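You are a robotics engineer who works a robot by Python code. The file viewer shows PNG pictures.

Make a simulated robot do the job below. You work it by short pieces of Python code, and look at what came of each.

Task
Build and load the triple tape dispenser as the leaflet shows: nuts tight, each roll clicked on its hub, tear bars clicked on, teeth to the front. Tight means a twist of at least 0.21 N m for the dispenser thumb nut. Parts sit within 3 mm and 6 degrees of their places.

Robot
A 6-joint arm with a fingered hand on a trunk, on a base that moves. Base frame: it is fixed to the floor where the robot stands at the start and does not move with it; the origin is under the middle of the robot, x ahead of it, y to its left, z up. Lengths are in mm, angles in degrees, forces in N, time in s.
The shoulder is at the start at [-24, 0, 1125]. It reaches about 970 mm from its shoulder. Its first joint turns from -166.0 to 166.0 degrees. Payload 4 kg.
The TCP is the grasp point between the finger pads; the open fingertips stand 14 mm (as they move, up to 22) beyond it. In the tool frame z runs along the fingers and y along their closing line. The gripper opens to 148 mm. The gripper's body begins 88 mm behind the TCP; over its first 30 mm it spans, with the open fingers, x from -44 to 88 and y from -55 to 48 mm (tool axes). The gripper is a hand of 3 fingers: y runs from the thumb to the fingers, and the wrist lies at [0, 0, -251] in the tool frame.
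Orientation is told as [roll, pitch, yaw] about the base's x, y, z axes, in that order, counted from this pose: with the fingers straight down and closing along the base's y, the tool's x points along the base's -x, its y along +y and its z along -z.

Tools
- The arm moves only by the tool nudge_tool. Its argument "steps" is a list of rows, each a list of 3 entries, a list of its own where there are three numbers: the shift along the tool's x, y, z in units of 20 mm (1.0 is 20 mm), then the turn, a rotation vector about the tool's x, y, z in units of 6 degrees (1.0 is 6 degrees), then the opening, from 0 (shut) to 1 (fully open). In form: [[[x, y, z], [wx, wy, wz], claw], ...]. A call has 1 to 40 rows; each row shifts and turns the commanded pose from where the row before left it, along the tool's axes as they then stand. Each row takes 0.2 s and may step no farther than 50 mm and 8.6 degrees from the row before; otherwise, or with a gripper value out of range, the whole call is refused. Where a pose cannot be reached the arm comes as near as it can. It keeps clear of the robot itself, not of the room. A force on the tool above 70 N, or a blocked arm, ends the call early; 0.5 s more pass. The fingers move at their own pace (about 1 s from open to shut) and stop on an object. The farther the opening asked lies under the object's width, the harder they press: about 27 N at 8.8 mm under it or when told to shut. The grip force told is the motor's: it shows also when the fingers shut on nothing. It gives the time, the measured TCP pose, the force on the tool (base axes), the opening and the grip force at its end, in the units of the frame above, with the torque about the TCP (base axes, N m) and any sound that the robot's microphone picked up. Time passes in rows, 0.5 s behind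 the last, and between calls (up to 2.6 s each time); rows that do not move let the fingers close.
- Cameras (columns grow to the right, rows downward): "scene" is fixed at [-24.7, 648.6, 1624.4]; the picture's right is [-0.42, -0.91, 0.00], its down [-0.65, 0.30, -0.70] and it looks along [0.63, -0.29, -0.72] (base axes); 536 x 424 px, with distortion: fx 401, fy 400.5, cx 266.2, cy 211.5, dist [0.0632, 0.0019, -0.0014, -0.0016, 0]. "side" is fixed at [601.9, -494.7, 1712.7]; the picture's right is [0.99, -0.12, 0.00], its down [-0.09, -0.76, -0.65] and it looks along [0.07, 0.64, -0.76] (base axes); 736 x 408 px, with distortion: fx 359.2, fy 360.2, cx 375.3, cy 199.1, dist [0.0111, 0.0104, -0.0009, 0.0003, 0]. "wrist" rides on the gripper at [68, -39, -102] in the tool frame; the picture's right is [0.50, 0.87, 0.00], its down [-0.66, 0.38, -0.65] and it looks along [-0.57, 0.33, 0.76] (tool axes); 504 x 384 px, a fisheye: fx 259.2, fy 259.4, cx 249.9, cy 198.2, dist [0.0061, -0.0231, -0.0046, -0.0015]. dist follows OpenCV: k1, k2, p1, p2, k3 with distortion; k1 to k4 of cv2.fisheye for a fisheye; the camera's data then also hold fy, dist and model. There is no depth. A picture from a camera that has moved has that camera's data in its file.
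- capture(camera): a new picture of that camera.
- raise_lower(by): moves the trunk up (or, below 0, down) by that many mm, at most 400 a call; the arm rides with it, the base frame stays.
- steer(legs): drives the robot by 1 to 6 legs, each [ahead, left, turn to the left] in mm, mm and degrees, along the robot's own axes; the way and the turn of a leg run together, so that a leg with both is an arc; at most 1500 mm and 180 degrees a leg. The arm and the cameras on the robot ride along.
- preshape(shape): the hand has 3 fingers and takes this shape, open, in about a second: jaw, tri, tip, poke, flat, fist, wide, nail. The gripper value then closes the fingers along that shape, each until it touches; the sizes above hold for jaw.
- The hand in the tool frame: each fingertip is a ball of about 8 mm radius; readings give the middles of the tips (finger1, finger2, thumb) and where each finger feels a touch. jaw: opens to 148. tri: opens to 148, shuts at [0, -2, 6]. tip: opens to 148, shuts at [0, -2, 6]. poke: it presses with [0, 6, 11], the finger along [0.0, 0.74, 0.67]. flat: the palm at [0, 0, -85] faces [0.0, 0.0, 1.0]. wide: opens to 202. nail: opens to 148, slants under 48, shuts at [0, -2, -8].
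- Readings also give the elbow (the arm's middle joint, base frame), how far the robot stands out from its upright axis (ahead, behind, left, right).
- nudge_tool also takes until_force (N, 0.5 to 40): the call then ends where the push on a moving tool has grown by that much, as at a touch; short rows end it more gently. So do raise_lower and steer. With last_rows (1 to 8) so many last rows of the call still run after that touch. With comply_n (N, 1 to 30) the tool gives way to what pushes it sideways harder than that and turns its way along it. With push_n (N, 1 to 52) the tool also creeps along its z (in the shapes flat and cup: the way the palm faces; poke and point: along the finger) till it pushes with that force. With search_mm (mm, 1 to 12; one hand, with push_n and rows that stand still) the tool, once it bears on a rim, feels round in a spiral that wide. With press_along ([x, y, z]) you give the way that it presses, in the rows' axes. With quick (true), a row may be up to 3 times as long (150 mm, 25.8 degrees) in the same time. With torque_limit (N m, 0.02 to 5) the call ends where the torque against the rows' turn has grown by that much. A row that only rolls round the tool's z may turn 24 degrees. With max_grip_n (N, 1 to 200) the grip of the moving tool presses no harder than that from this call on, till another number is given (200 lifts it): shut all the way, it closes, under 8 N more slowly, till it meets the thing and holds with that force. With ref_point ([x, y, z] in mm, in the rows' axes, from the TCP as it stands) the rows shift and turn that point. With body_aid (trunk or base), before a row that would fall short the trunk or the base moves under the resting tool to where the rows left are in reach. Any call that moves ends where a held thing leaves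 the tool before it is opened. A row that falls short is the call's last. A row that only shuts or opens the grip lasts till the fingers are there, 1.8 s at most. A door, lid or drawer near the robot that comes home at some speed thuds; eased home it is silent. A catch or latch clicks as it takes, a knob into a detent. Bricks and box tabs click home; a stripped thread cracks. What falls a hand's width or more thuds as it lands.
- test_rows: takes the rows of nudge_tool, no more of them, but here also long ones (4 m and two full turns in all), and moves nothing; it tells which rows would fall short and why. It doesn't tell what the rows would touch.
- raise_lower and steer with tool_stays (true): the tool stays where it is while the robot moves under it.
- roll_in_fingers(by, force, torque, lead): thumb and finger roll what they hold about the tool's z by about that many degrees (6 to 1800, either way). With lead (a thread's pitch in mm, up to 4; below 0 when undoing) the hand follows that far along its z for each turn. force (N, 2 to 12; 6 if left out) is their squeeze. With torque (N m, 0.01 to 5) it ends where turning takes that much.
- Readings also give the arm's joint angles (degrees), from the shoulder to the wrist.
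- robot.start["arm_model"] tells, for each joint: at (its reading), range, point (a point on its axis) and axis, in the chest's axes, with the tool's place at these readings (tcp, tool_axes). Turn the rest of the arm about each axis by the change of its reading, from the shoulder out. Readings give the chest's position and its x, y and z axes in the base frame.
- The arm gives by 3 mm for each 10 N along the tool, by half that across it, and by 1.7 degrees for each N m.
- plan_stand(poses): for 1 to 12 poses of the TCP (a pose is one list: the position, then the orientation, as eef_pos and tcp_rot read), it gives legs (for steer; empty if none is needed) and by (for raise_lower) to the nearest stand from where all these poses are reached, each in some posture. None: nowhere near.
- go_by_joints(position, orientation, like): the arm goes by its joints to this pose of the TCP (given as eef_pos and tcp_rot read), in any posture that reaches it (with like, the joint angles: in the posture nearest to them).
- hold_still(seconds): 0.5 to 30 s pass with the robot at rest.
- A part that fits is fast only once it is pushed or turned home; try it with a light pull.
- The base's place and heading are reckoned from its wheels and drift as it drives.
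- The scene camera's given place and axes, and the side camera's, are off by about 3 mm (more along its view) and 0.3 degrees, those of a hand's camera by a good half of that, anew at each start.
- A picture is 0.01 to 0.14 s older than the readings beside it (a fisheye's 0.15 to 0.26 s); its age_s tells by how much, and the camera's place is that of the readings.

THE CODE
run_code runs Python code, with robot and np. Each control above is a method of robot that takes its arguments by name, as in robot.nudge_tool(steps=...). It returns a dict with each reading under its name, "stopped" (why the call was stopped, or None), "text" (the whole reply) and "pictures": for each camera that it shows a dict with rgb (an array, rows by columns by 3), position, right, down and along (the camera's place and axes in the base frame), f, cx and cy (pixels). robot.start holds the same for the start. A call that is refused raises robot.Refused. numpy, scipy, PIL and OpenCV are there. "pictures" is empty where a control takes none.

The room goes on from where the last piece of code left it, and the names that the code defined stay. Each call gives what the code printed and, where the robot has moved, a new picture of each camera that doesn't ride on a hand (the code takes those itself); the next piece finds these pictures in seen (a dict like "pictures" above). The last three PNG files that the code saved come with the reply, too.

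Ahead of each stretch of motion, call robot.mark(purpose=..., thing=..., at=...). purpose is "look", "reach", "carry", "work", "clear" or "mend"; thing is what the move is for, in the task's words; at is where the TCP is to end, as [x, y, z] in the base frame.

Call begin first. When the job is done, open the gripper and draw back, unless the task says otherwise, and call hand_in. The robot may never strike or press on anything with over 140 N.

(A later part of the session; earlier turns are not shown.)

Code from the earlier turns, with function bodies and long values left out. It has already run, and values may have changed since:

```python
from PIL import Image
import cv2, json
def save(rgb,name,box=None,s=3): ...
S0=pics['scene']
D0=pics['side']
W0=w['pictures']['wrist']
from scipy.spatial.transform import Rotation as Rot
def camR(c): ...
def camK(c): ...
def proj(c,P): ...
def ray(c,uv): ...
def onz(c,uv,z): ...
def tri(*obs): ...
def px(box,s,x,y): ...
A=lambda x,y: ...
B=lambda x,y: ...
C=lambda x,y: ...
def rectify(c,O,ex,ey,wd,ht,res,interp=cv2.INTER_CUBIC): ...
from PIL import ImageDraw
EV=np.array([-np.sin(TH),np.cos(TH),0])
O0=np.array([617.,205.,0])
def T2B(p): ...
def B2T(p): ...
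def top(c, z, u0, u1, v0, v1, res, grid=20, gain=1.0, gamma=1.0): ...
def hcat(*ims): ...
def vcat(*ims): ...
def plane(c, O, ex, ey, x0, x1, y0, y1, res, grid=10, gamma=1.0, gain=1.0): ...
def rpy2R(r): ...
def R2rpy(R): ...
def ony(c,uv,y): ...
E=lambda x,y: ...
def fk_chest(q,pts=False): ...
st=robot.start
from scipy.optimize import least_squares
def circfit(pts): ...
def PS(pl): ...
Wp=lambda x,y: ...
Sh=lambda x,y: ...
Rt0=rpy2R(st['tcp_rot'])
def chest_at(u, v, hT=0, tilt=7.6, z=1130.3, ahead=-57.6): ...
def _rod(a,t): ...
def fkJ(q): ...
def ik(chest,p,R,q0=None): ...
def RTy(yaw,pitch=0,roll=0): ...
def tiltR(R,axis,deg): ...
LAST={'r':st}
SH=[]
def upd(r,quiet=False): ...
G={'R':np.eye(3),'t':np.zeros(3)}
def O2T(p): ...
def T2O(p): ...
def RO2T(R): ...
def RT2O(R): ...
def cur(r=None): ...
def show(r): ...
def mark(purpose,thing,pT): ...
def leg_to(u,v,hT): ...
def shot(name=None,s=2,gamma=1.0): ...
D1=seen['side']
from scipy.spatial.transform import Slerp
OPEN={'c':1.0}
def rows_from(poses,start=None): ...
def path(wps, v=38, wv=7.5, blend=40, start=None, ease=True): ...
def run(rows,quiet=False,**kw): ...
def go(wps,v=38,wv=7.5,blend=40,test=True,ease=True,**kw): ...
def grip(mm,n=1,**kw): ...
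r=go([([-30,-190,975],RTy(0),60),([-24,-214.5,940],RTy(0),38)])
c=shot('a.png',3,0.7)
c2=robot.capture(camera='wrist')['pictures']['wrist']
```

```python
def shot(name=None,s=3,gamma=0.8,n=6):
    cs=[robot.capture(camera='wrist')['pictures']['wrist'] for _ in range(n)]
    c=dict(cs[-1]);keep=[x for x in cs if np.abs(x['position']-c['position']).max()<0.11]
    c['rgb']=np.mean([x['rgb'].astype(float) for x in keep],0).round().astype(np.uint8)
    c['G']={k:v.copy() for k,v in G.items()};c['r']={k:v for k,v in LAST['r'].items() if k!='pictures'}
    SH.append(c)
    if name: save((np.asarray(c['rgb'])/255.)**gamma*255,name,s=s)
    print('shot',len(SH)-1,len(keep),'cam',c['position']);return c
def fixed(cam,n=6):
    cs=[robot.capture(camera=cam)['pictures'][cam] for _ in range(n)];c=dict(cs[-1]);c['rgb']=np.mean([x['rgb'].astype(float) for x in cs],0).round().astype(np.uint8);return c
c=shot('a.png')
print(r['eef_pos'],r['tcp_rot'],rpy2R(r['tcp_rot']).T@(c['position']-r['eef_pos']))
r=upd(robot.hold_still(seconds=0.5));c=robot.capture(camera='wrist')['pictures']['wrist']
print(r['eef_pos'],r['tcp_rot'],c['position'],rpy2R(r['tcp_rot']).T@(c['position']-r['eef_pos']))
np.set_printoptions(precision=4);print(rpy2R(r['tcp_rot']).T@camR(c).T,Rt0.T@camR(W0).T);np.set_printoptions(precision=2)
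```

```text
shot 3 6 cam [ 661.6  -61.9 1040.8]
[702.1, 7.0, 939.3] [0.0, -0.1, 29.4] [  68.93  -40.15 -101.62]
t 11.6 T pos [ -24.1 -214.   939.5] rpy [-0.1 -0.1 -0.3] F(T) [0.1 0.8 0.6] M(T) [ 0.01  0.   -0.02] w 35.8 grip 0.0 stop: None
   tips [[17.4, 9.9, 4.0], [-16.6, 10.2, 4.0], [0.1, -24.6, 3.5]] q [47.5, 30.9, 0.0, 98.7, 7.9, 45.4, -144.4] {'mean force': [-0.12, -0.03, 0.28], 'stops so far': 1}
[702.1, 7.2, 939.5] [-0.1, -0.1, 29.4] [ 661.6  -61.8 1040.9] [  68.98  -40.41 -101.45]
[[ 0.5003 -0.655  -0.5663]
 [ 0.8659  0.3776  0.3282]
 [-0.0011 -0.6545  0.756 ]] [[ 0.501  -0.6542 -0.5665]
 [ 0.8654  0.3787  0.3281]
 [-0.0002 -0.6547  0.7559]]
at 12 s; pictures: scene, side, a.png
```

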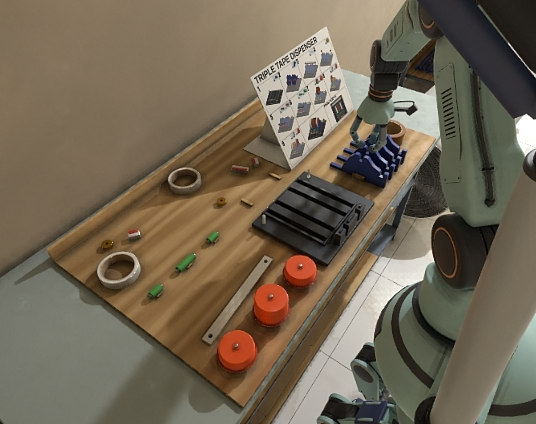

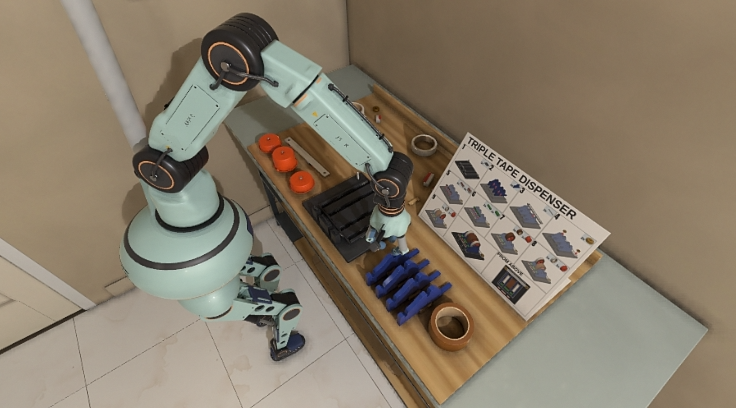

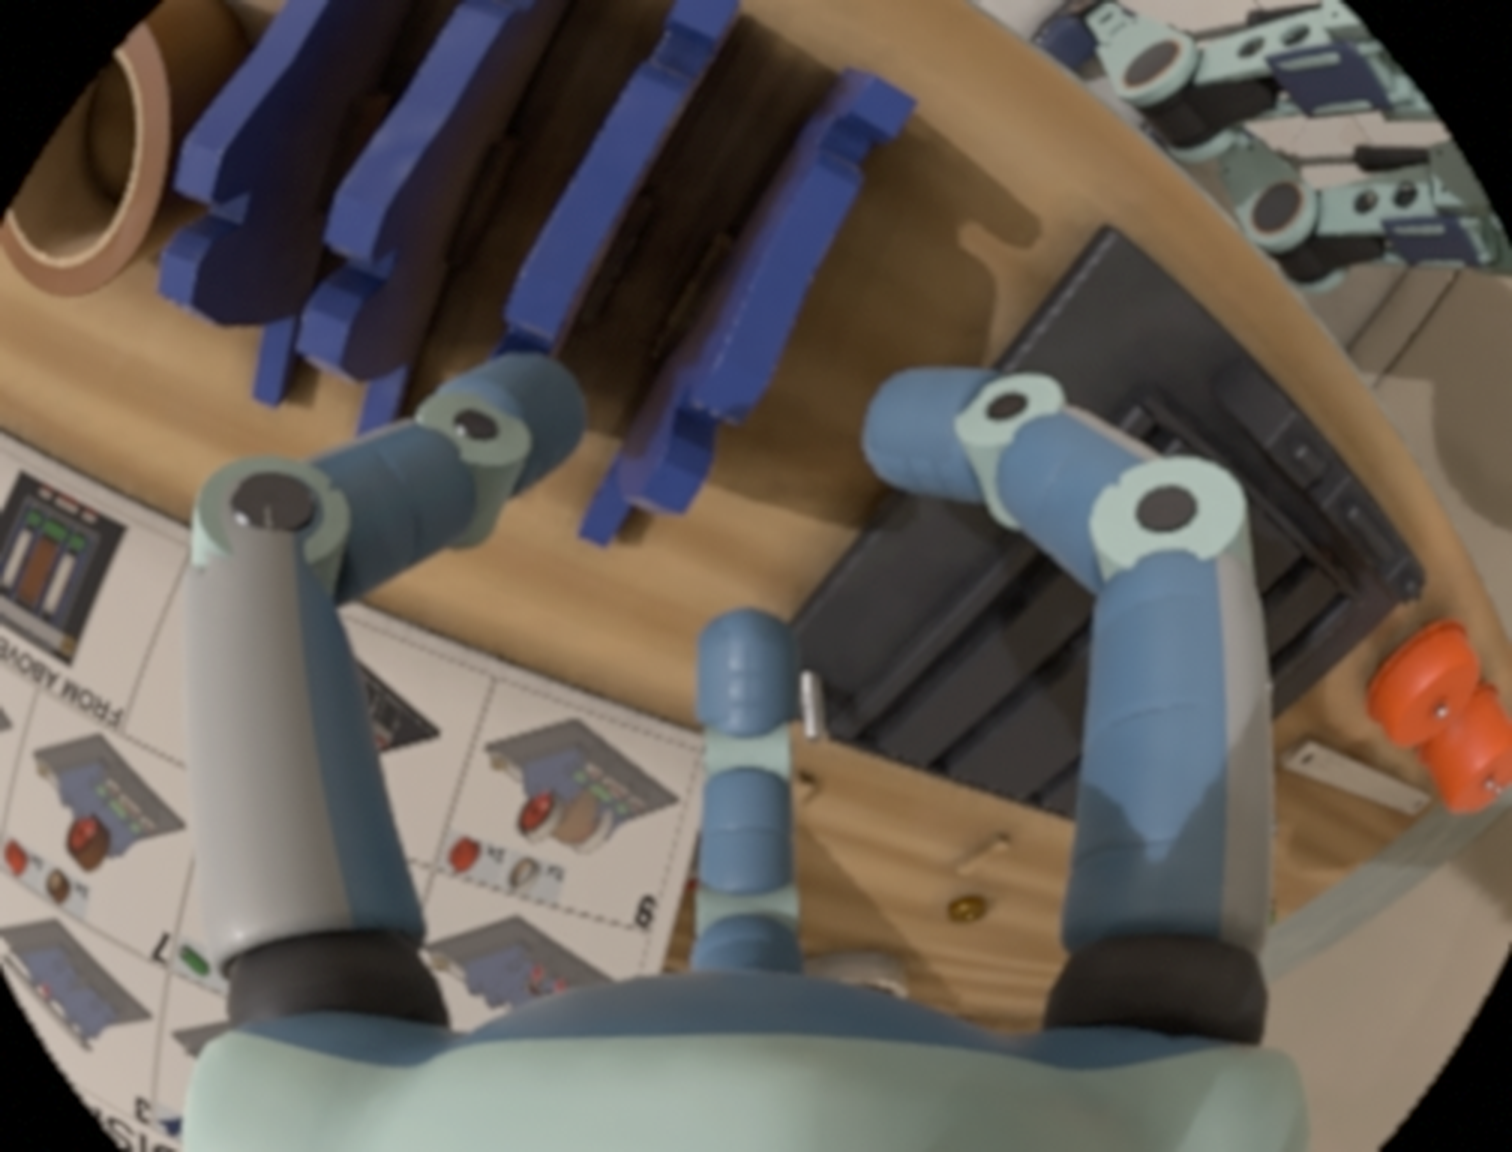

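```python
MOUNT0=np.array([68,-39.3,-101.8]);MR0=Rt0.T@camR(W0).T
_U,_,_V=np.linalg.svd(MR0+rpy2R(r['tcp_rot']).T@camR(c).T);MR0=_U@_V
CAL={'w':np.zeros(6),'scene':np.zeros(6),'side':np.zeros(6)}
def mk(c,pos,Rc): 
    d=dict(c);d['position']=pos;d['right'],d['down'],d['along']=Rc.T;return d
def rv(x): return Rot.from_rotvec(np.radians(x)).as_matrix()
def Gof(g):
    R=rv([0,0,g[2]]);return {'R':R,'t':O0-R@O0+np.array([g[0],g[1],g[3] if len(g)>3 else 0])}
def wcam(c,Gs=None,m=None,dp=np.zeros(6)):
    # wrist picture -> calibrated camera in world
    Gs=Gs or GS[c['stand']];m=CAL['w'] if m is None else m
    Rt=camR(c).T@MR0.T
    p=np.array(c['r']['eef_pos']);p=0.75*p+0.25*(c['position']-Rt@MOUNT0)+dp[:3]
    Rt=rv(dp[3:])@Rt
    return mk(c,Gs['R']@(p+Rt@(MOUNT0+m[:3]))+Gs['t'],Gs['R']@Rt@rv(m[3:])@MR0)
def fcam(c,name,m=None):
    m=CAL[name] if m is None else m
    return mk(c,c['position']+m[:3],rv(m[3:])@camR(c).T)
W0=dict(W0);W0['r']={k:v for k,v in st.items() if k!='pictures'};W0['stand']=0
for s_ in SH: s_['stand']=1
STAND={'n':1}
GS={0:Gof([0,0,0]),1:Gof([0,0,0])};GP={1:np.zeros(3)}
P3=lambda x,y:px((0,0),3,x,y); Dd=lambda x,y:px((240,30),6,x,y)
OBS=[]
def ob(name,**kw):
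    for k,uv in kw.items(): OBS.append((name,k,np.array(uv,float)))
ob('studLt',scene=B(204,690),side=C(440,412),w1=P3(794,650),W=Wp(650,462))
ob('studRt',scene=B(475,421),side=C(654,629),w1=P3(319,446),w3=P3(815,732),W=Wp(431,462))
ob('hole1',scene=A(929,656),side=C(273,414),w0=P3(818,63),w1=P3(1032,574),W=Wp(744,388))
ob('hole2',scene=A(652,1028),side=C(95,250))
ob('nut1',scene=A(707,352),side=C(619,357),w0=P3(458,367),w1=P3(655,759),w3=P3(967,909))
ob('nut2',scene=A(135,567),side=C(531,93),w0=P3(793,683))
ob('pinR',scene=A(1102,678),side=Dd(366,888),w3=P3(1443,712),W=Wp(777,340))
ob('pinM',scene=A(956,829),side=Dd(255,732),w0=P3(1166,50))
ob('pinL',scene=A(783,1077),side=Dd(172,652),w0=P3(1300,201),w1=P3(1378,663))
ob('baseFL',scene=B(583,985),side=C(163,565),w1=P3(1100,291))
ob('baseFR',scene=B(866,612),side=C(390,857),w3=P3(1110,228))
ob('tail1',scene=B(610,378),side=C(737,797),w1=P3(178,298),w3=P3(595,539))
ob('tail3',scene=B(692,292),side=C(845,910),w1=P3(62,254))
ob('tail4',scene=B(730,250),side=C(899,970),w3=P3(266,400))
ob('leafBL',scene=B(366,420),side=C(742,628),w0=P3(168,120),W=Wp(435,478))
ob('leafTL',scene=px((240,20),7,73,403),side=px((410,120),6,346,71),w1=P3(149,1058))
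LM={}
def getcam(k,x=None):
    if k=='scene': return fcam(S0,'scene')
    if k=='side': return fcam(D0,'side')
    if k=='W': return wcam(W0)
    return wcam(SH[int(k[1:])])
def BA(verbose=True):
    names=sorted({o[0] for o in OBS});keys=sorted({o[1] for o in OBS if o[1][0]=='w'});stands=sorted(GP)
    for n in names:
        if n not in LM: LM[n]=tri(*[(getcam(k),uv) for m,k,uv in OBS if m==n])[0]
    x0=np.r_[CAL['w'],CAL['scene'],CAL['side'],np.concatenate([GP[s] for s in stands]),np.zeros(6*len(keys)),np.concatenate([LM[n] for n in names])]
    i1=18+3*len(stands);i2=i1+6*len(keys)
    by={}
    for j,(n,k,uv) in enumerate(OBS): by.setdefault(k,[]).append(j)
    def f(x,det=False):
        Gs={0:GS[0]}
        for i,s in enumerate(stands): Gs[s]=Gof(x[18+3*i:21+3*i])
        cams={'scene':fcam(S0,'scene',x[6:12]),'side':fcam(D0,'side',x[12:18]),'W':wcam(W0,Gs[0],x[:6])}
        for i,k in enumerate(keys):
            c=SH[int(k[1:])];cams[k]=wcam(c,Gs[c['stand']],x[:6],x[i1+6*i:i1+6*i+6])
        L=x[i2:].reshape(-1,3);e=np.zeros((len(OBS),2))
        for k,js in by.items(): e[js]=proj(cams[k],L[[names.index(OBS[j][0]) for j in js]])-np.array([OBS[j][2] for j in js])
        if det: return e
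        return np.r_[e.ravel()/0.45,x[:3]/1.5,x[3:6]/0.17,x[6:9]/3,x[9:12]/0.3,x[12:15]/3,x[15:18]/0.3,x[18:i1]/np.tile([30,30,3],len(stands)),x[i1:i2]/np.tile([.4,.4,.4,.04,.04,.04],len(keys))]
    s=least_squares(f,x0,loss='soft_l1',f_scale=2);x=s.x
    CAL['w'],CAL['scene'],CAL['side']=x[:6],x[6:12],x[12:18]
    for i,sn in enumerate(stands): GP[sn]=x[18+3*i:21+3*i];GS[sn]=Gof(GP[sn])
    G.update(GS[STAND['n']])
    for i,n in enumerate(names): LM[n]=x[i2+3*i:i2+3*i+3]
    e=f(x,True);print('rms',np.sqrt((e**2).mean()).round(2),CAL,GP)
    if verbose:
        for n in names: print(n,B2T(LM[n]).round(1),{OBS[j][1]:e[j].round(1).tolist() for j in range(len(OBS)) if OBS[j][0]==n and np.abs(e[j]).max()>0.7})
BA()
print(cur())
# thumb joints in the tool frame
def toolcam(c): return mk(c,MOUNT0+CAL['w'][:3],rv(CAL['w'][3:])@MR0)
def onx(c,uv,x):
    r_=ray(c,uv);return c['position']+r_*(x-c['position'][0])/r_[0]
tc=toolcam(SH[1])
for n,p in [('open PIP',P3(230,500)),('open DIP',P3(270,342)),('PIP',P3(272,503)),('DIP',P3(475,425))]: print(n,onx(tc,p,9))
```

```text
rms 0.31 {'w': array([-0.07, -0.49, -0.69, -0.12, -0.29,  0.05]), 'scene': array([ 0.35,  1.55, -2.15,  0.07,  0.17,  0.14]), 'side': array([-0.16, -0.7 , -0.74, -0.22, -0.01, -0.15])} {1: array([-6.7 , -2.26, -0.4 ])}
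baseFL [-111.8  132.5  818.6] {}
baseFR [-112.9 -135.3  819.7] {}
hole1 [ 18.6 210.3 813.8] {}
hole2 [  0.  440.1 813.4] {}
leafBL [ 159.5 -123.3  813.5] {}
leafTL [ 308.  -123.3 1073.7] {}
nut1 [246.5 109.4 815.8] {}
nut2 [384.1 400.3 814.7] {}
pinL [-74.1 440.3 855.7] {'w1': [-0.0, 0.9]}
pinM [-73.6 320.1 881.7] {}
pinR [-74. 199. 858.] {}
studLt [ 93.2 112.3 849.8] {}
studRt [  91.  -116.3  851.9] {'scene': [0.7, -0.2], 'side': [-0.2, 0.7], 'w1': [0.1, 0.8], 'w3': [0.0, -0.7], 'W': [0.2, 0.8]}
tail1 [  71.6 -220.2  819.4] {}
tail3 [  73.  -311.   818.1] {}
tail4 [  71.9 -354.6  819.1] {}
(array([ -32.51, -212.44,  939.5 ]), array([[-1.  ,  0.01,  0.  ],
       [ 0.01,  1.  , -0.  ],
       [-0.  , -0.  , -1.  ]]))
open PIP [  9.   -68.09 -45.25]
open DIP [  9.   -79.84 -15.68]
PIP [  9.   -63.81 -43.09]
DIP [  9.   -48.09 -14.5 ]
at 12 s; pictures: none, as the robot has not moved
```

```python
c1=wcam(SH[1]);c3=wcam(SH[3]);Sc=fcam(S0,'scene');Dc=fcam(D0,'side')
top(c1,828,-125,125,-140,140,5,10,gamma=0.55).save('a.png')
hcat(top(c3,890,-120,90,-380,-190,4.5,10,gamma=0.7),top(c3,818,-120,90,-380,-190,4.5,10,gamma=0.7)).save('b.png')
hcat(top(Sc,828,-125,125,-140,140,3.3,10,gamma=0.55),top(wcam(W0),828,-125,125,-140,140,3.3,10,gamma=0.55)).save('c.png')
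```

```text
at 12 s; pictures: a.png, b.png, c.png
```

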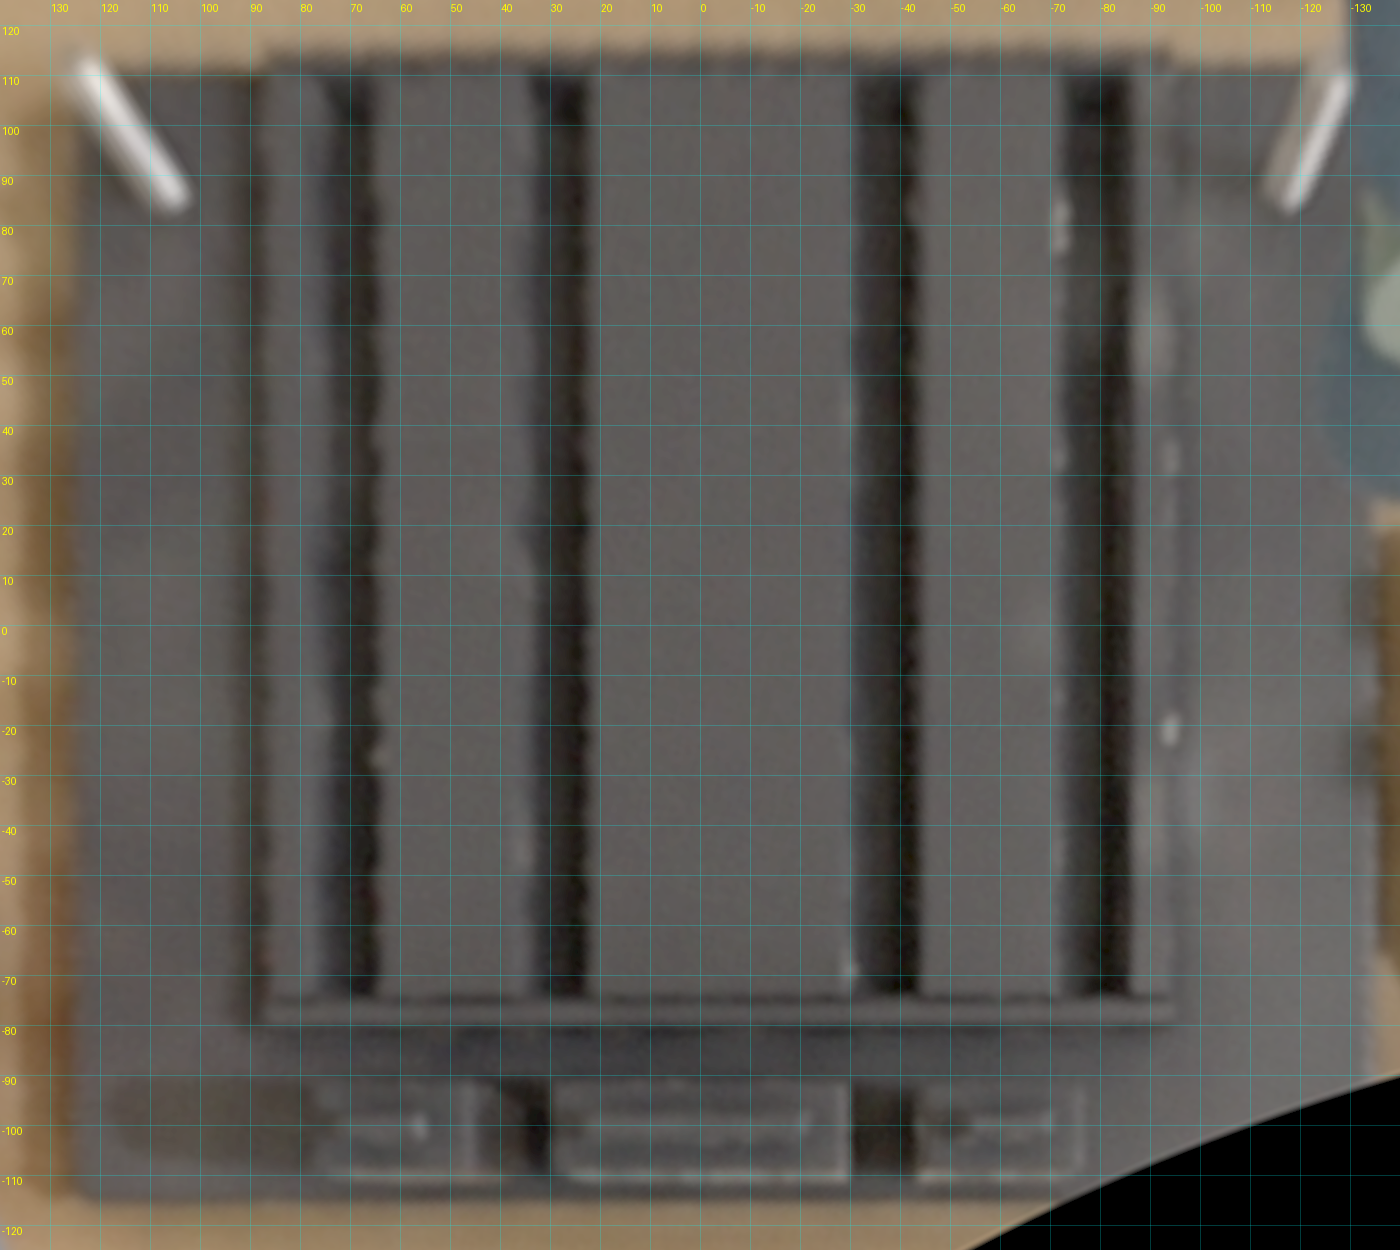

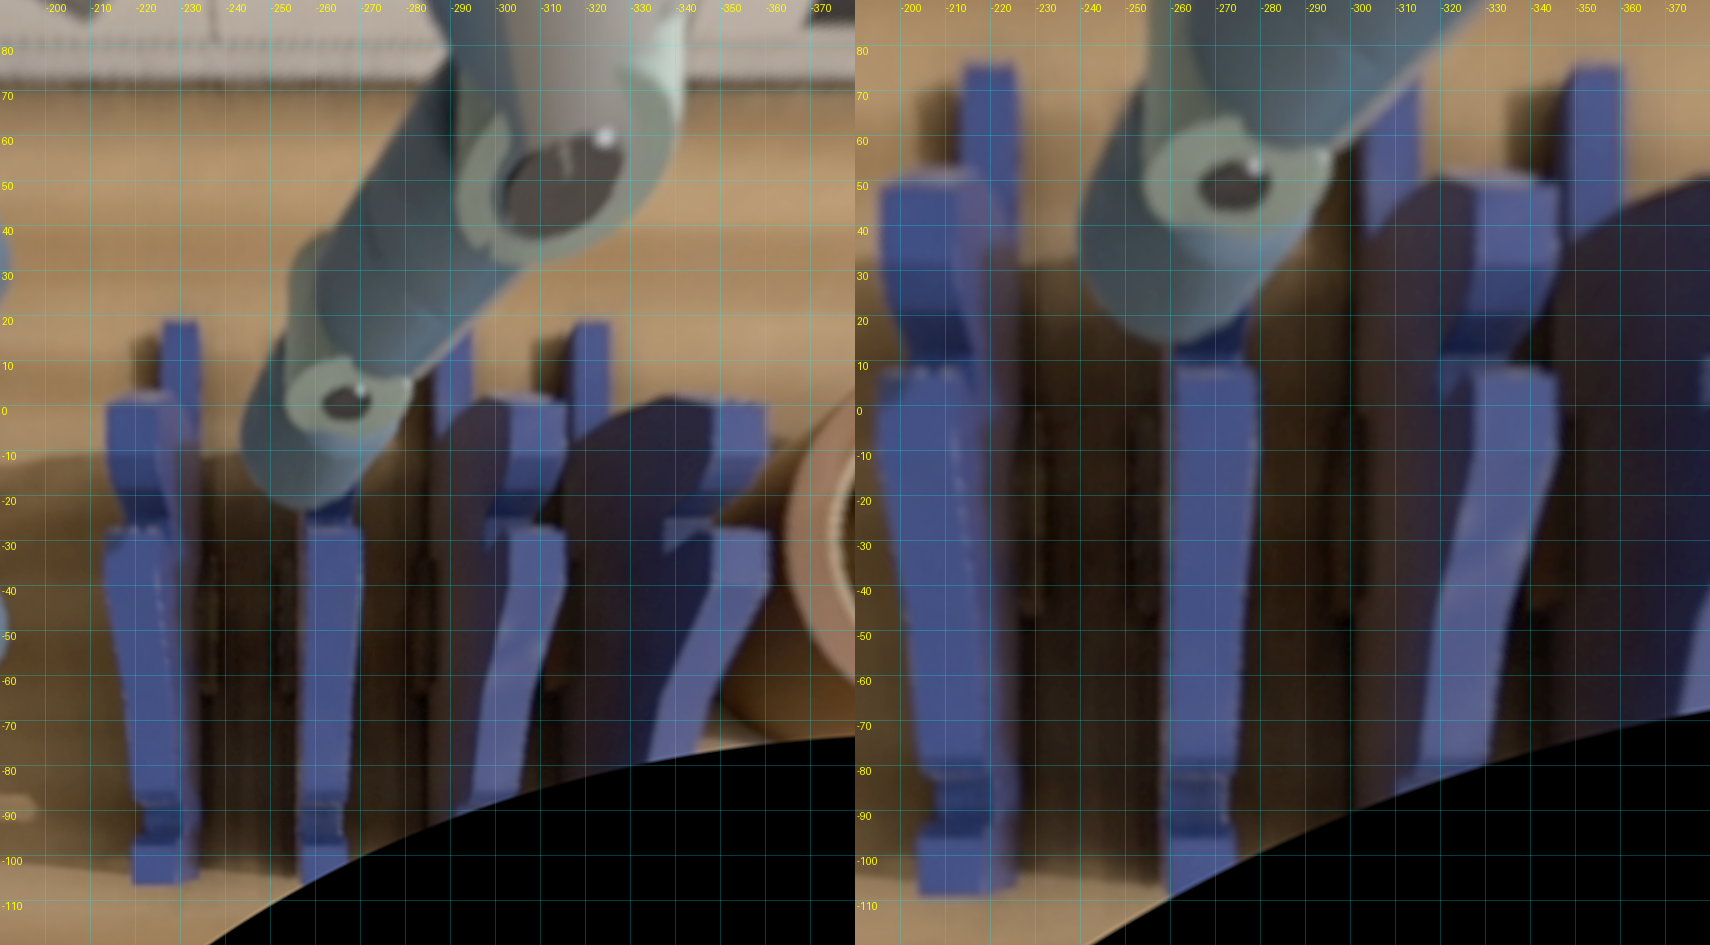

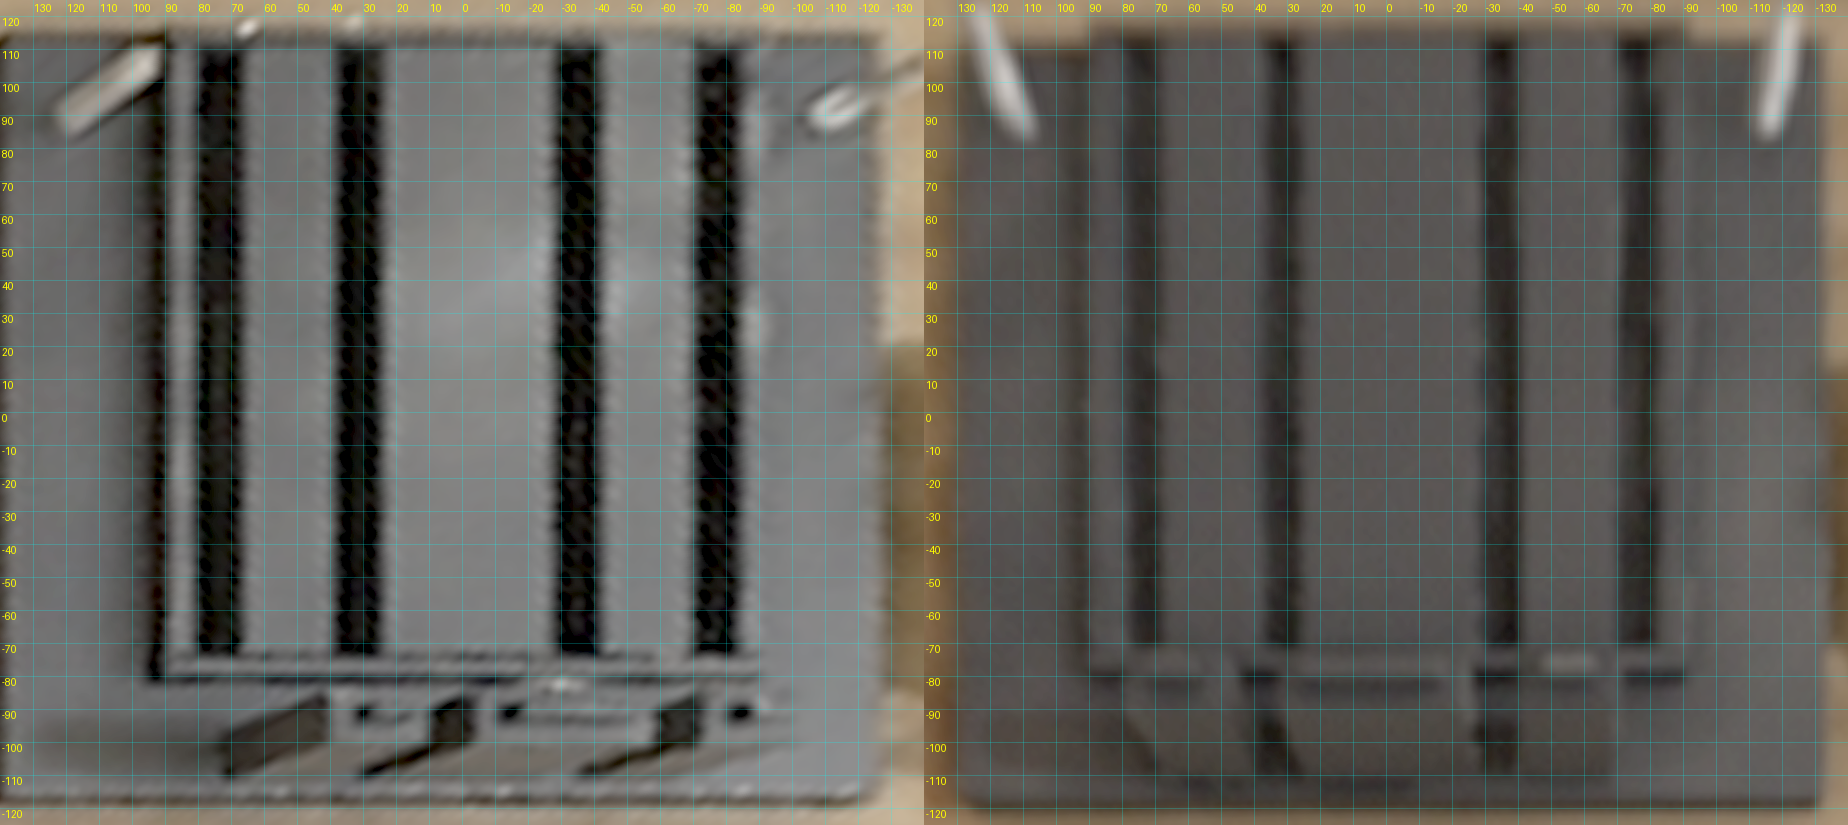

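```python
_shot=shot
def shot(name=None,s=3,gamma=0.8,n=6):
    c=_shot(name,s,gamma,n);c['stand']=STAND['n'];return c
c=shot()
def go(wps,v=38,wv=7.5,blend=40,test=True,ease=True,rest=0,**kw):
    out,rw=path(wps,v,wv,blend,ease=ease)
    if test:
        t=robot.test_rows(steps=rw[:40])['text']
        if 'every row is in reach' not in t: raise RuntimeError(t)
    rw=rw+[[[0,0,0],[0,0,0],rw[-1][2]]]*rest
    while len(rw)>40:
        r=run(rw[:40],**kw);rw=rw[40:]
        if r['stopped']: return r
    return run(rw,**kw)
mark('reach','side plate 1',[-24,-350,878])
r=go([([-24,-350,915],RTy(0),42)],rest=2)
c=shot('a.png')
top(wcam(c),890,-120,60,-400,-240,6,10,gamma=0.7).save('b.png')
save(SH[4]['rgb'],'c.png',s=3)
```

```text
shot 4 6 cam [ 661.6  -61.8 1040.9]
t 13.0 T pos [ -24.8 -351.9  914.9] rpy [ 0.2 -0.1 -0.3] F(T) [0.5 1.  0.1] M(T) [ 0.02 -0.01  0.04] w 41.5 grip 0.2 stop: None
   tips [[25.1, 14.6, 5.7], [-24.7, 14.4, 6.3], [0.2, -29.5, 5.4]] q [54.9, 49.7, 0.0, 67.4, 7.4, 58.9, -150.7] {'mean force': [0.05, -0.13, 0.17], "joints allow a turn about the tool's z of": [320.0, -20.0], 'stops so far': 1}
shot 5 6 cam [ 739.5 -179.2 1017.8]
at 13 s; pictures: scene, side, a.png, b.png, c.png
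```

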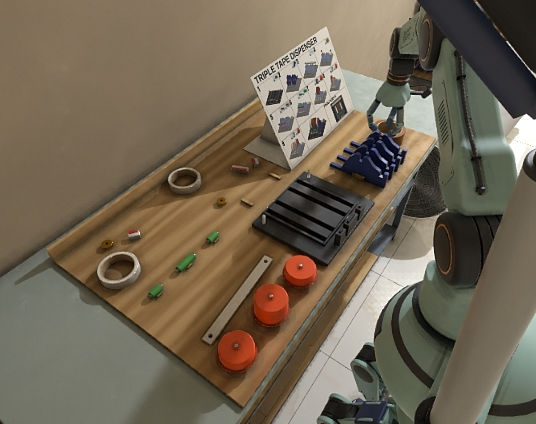

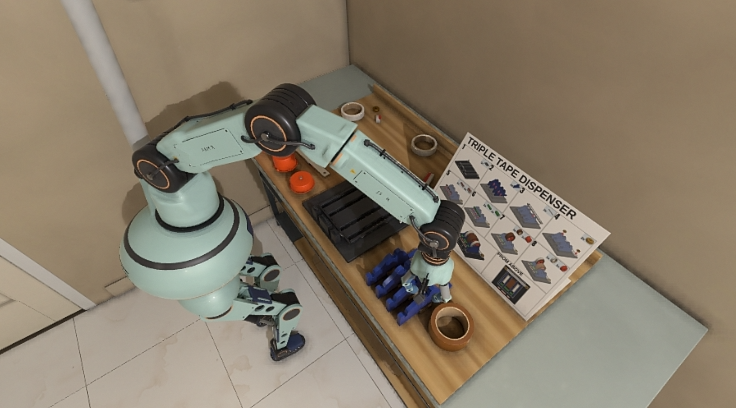

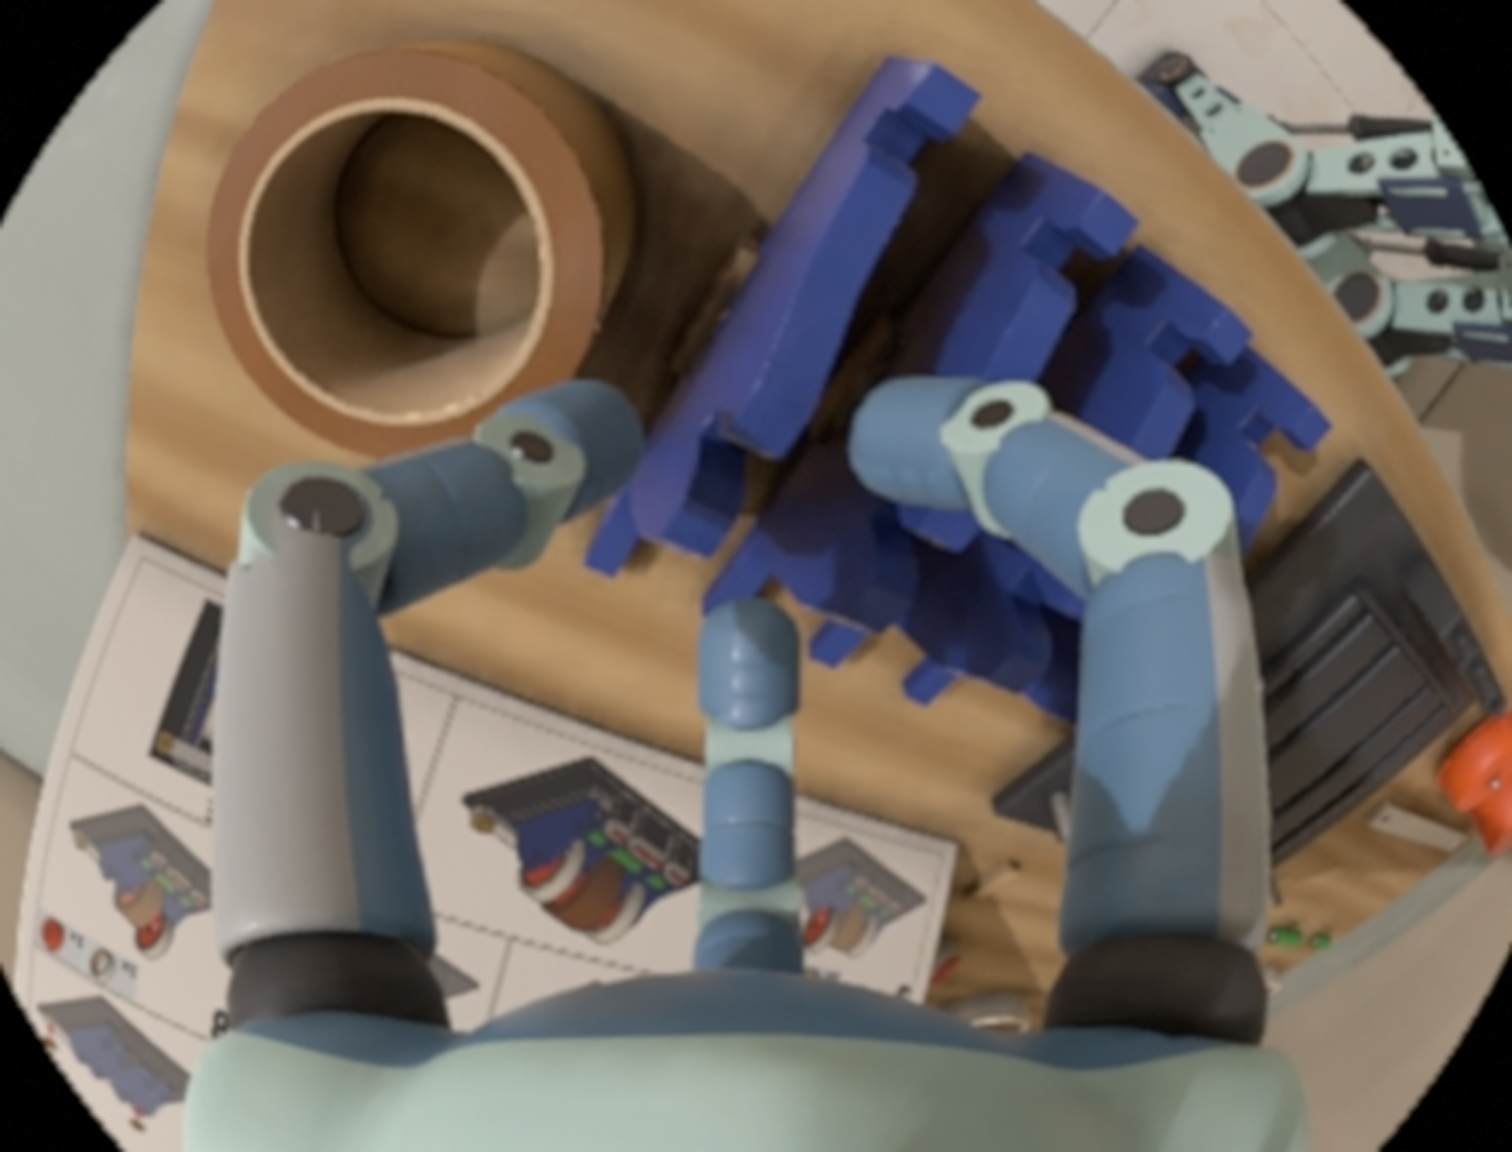

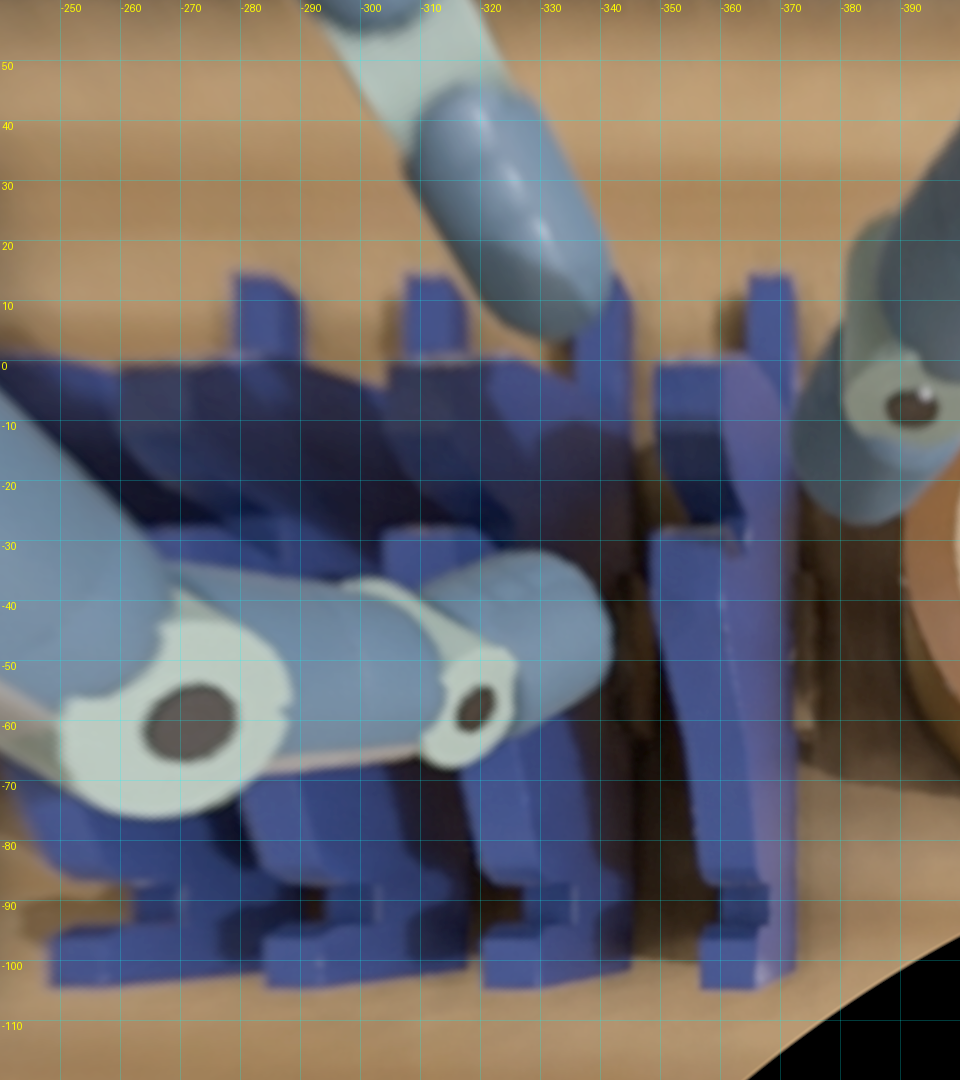

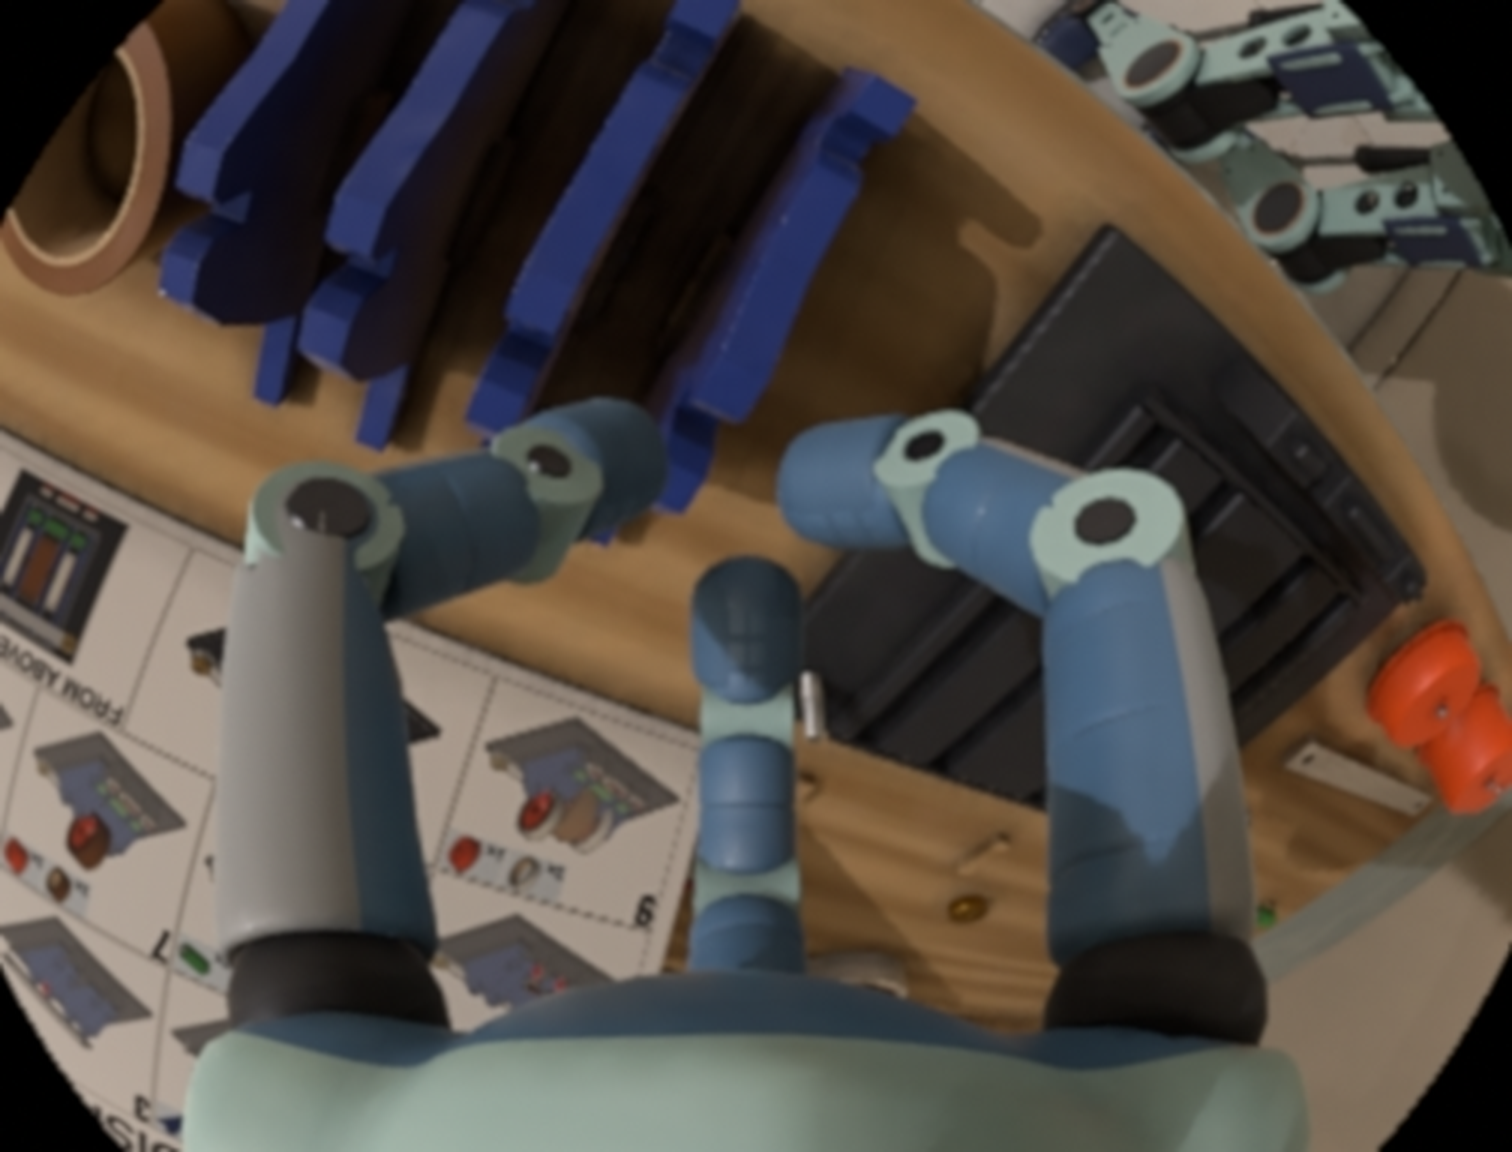

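```python
def sphere_outline(c,P,rad,n=40):
    d=P-c['position'];L=np.linalg.norm(d);d=d/L;a=np.cross(d,[0.3,0.5,0.8]);a/=np.linalg.norm(a);b=np.cross(d,a)
    t=np.linspace(0,2*np.pi,n)[:,None];al=np.arcsin(rad/L)
    return c['position']+L*(d*np.cos(al)+np.sin(al)*(a*np.cos(t)+b*np.sin(t)))
def overlay(c,curves,box,s,gamma=0.8,T=True):
    im=Image.fromarray(((np.asarray(c['rgb'])/255.)**gamma*255).astype(np.uint8)).crop(box);im=im.resize((int(im.width*s),int(im.height*s)),Image.BICUBIC);d=ImageDraw.Draw(im)
    for cv_ in curves:
        P=np.asarray(cv_,float);P=T2B(P) if T else P
        uv=(proj(c,P.reshape(-1,3))-np.array(box[:2])+0.5)*s
        if len(uv)==1: x,y=uv[0];d.line([(x-6,y),(x+6,y)],fill=(255,255,0));d.line([(x,y-6),(x,y+6)],fill=(255,255,0))
        else: d.line([tuple(x) for x in uv],fill=(255,255,0),width=1)
    return im
def tipsview(i,box,s):
    tc=toolcam(SH[i]);return overlay(tc,[sphere_outline(tc,np.array(t),8.3) for t in SH[i]['r']['fingertips']],box,s,T=False)
vcat(tipsview(5,(170,110,330,250),6),tipsview(4,(170,110,330,250),6)).save('a.png')
tipsview(1,(60,70,440,290),4).save('b.png')
vcat(*[Image.fromarray(rectify(wcam(SH[i]),LM['leafTL'],-EV,(LM['leafBL']-LM['leafTL'])/np.linalg.norm(LM['leafBL']-LM['leafTL']),418,300,4,cv2.INTER_LANCZOS4)).crop((0,440,1672,1200)) for i in (4,5)]).save('c.png')
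```

```text
at 13 s; pictures: a.png, b.png, c.png
```

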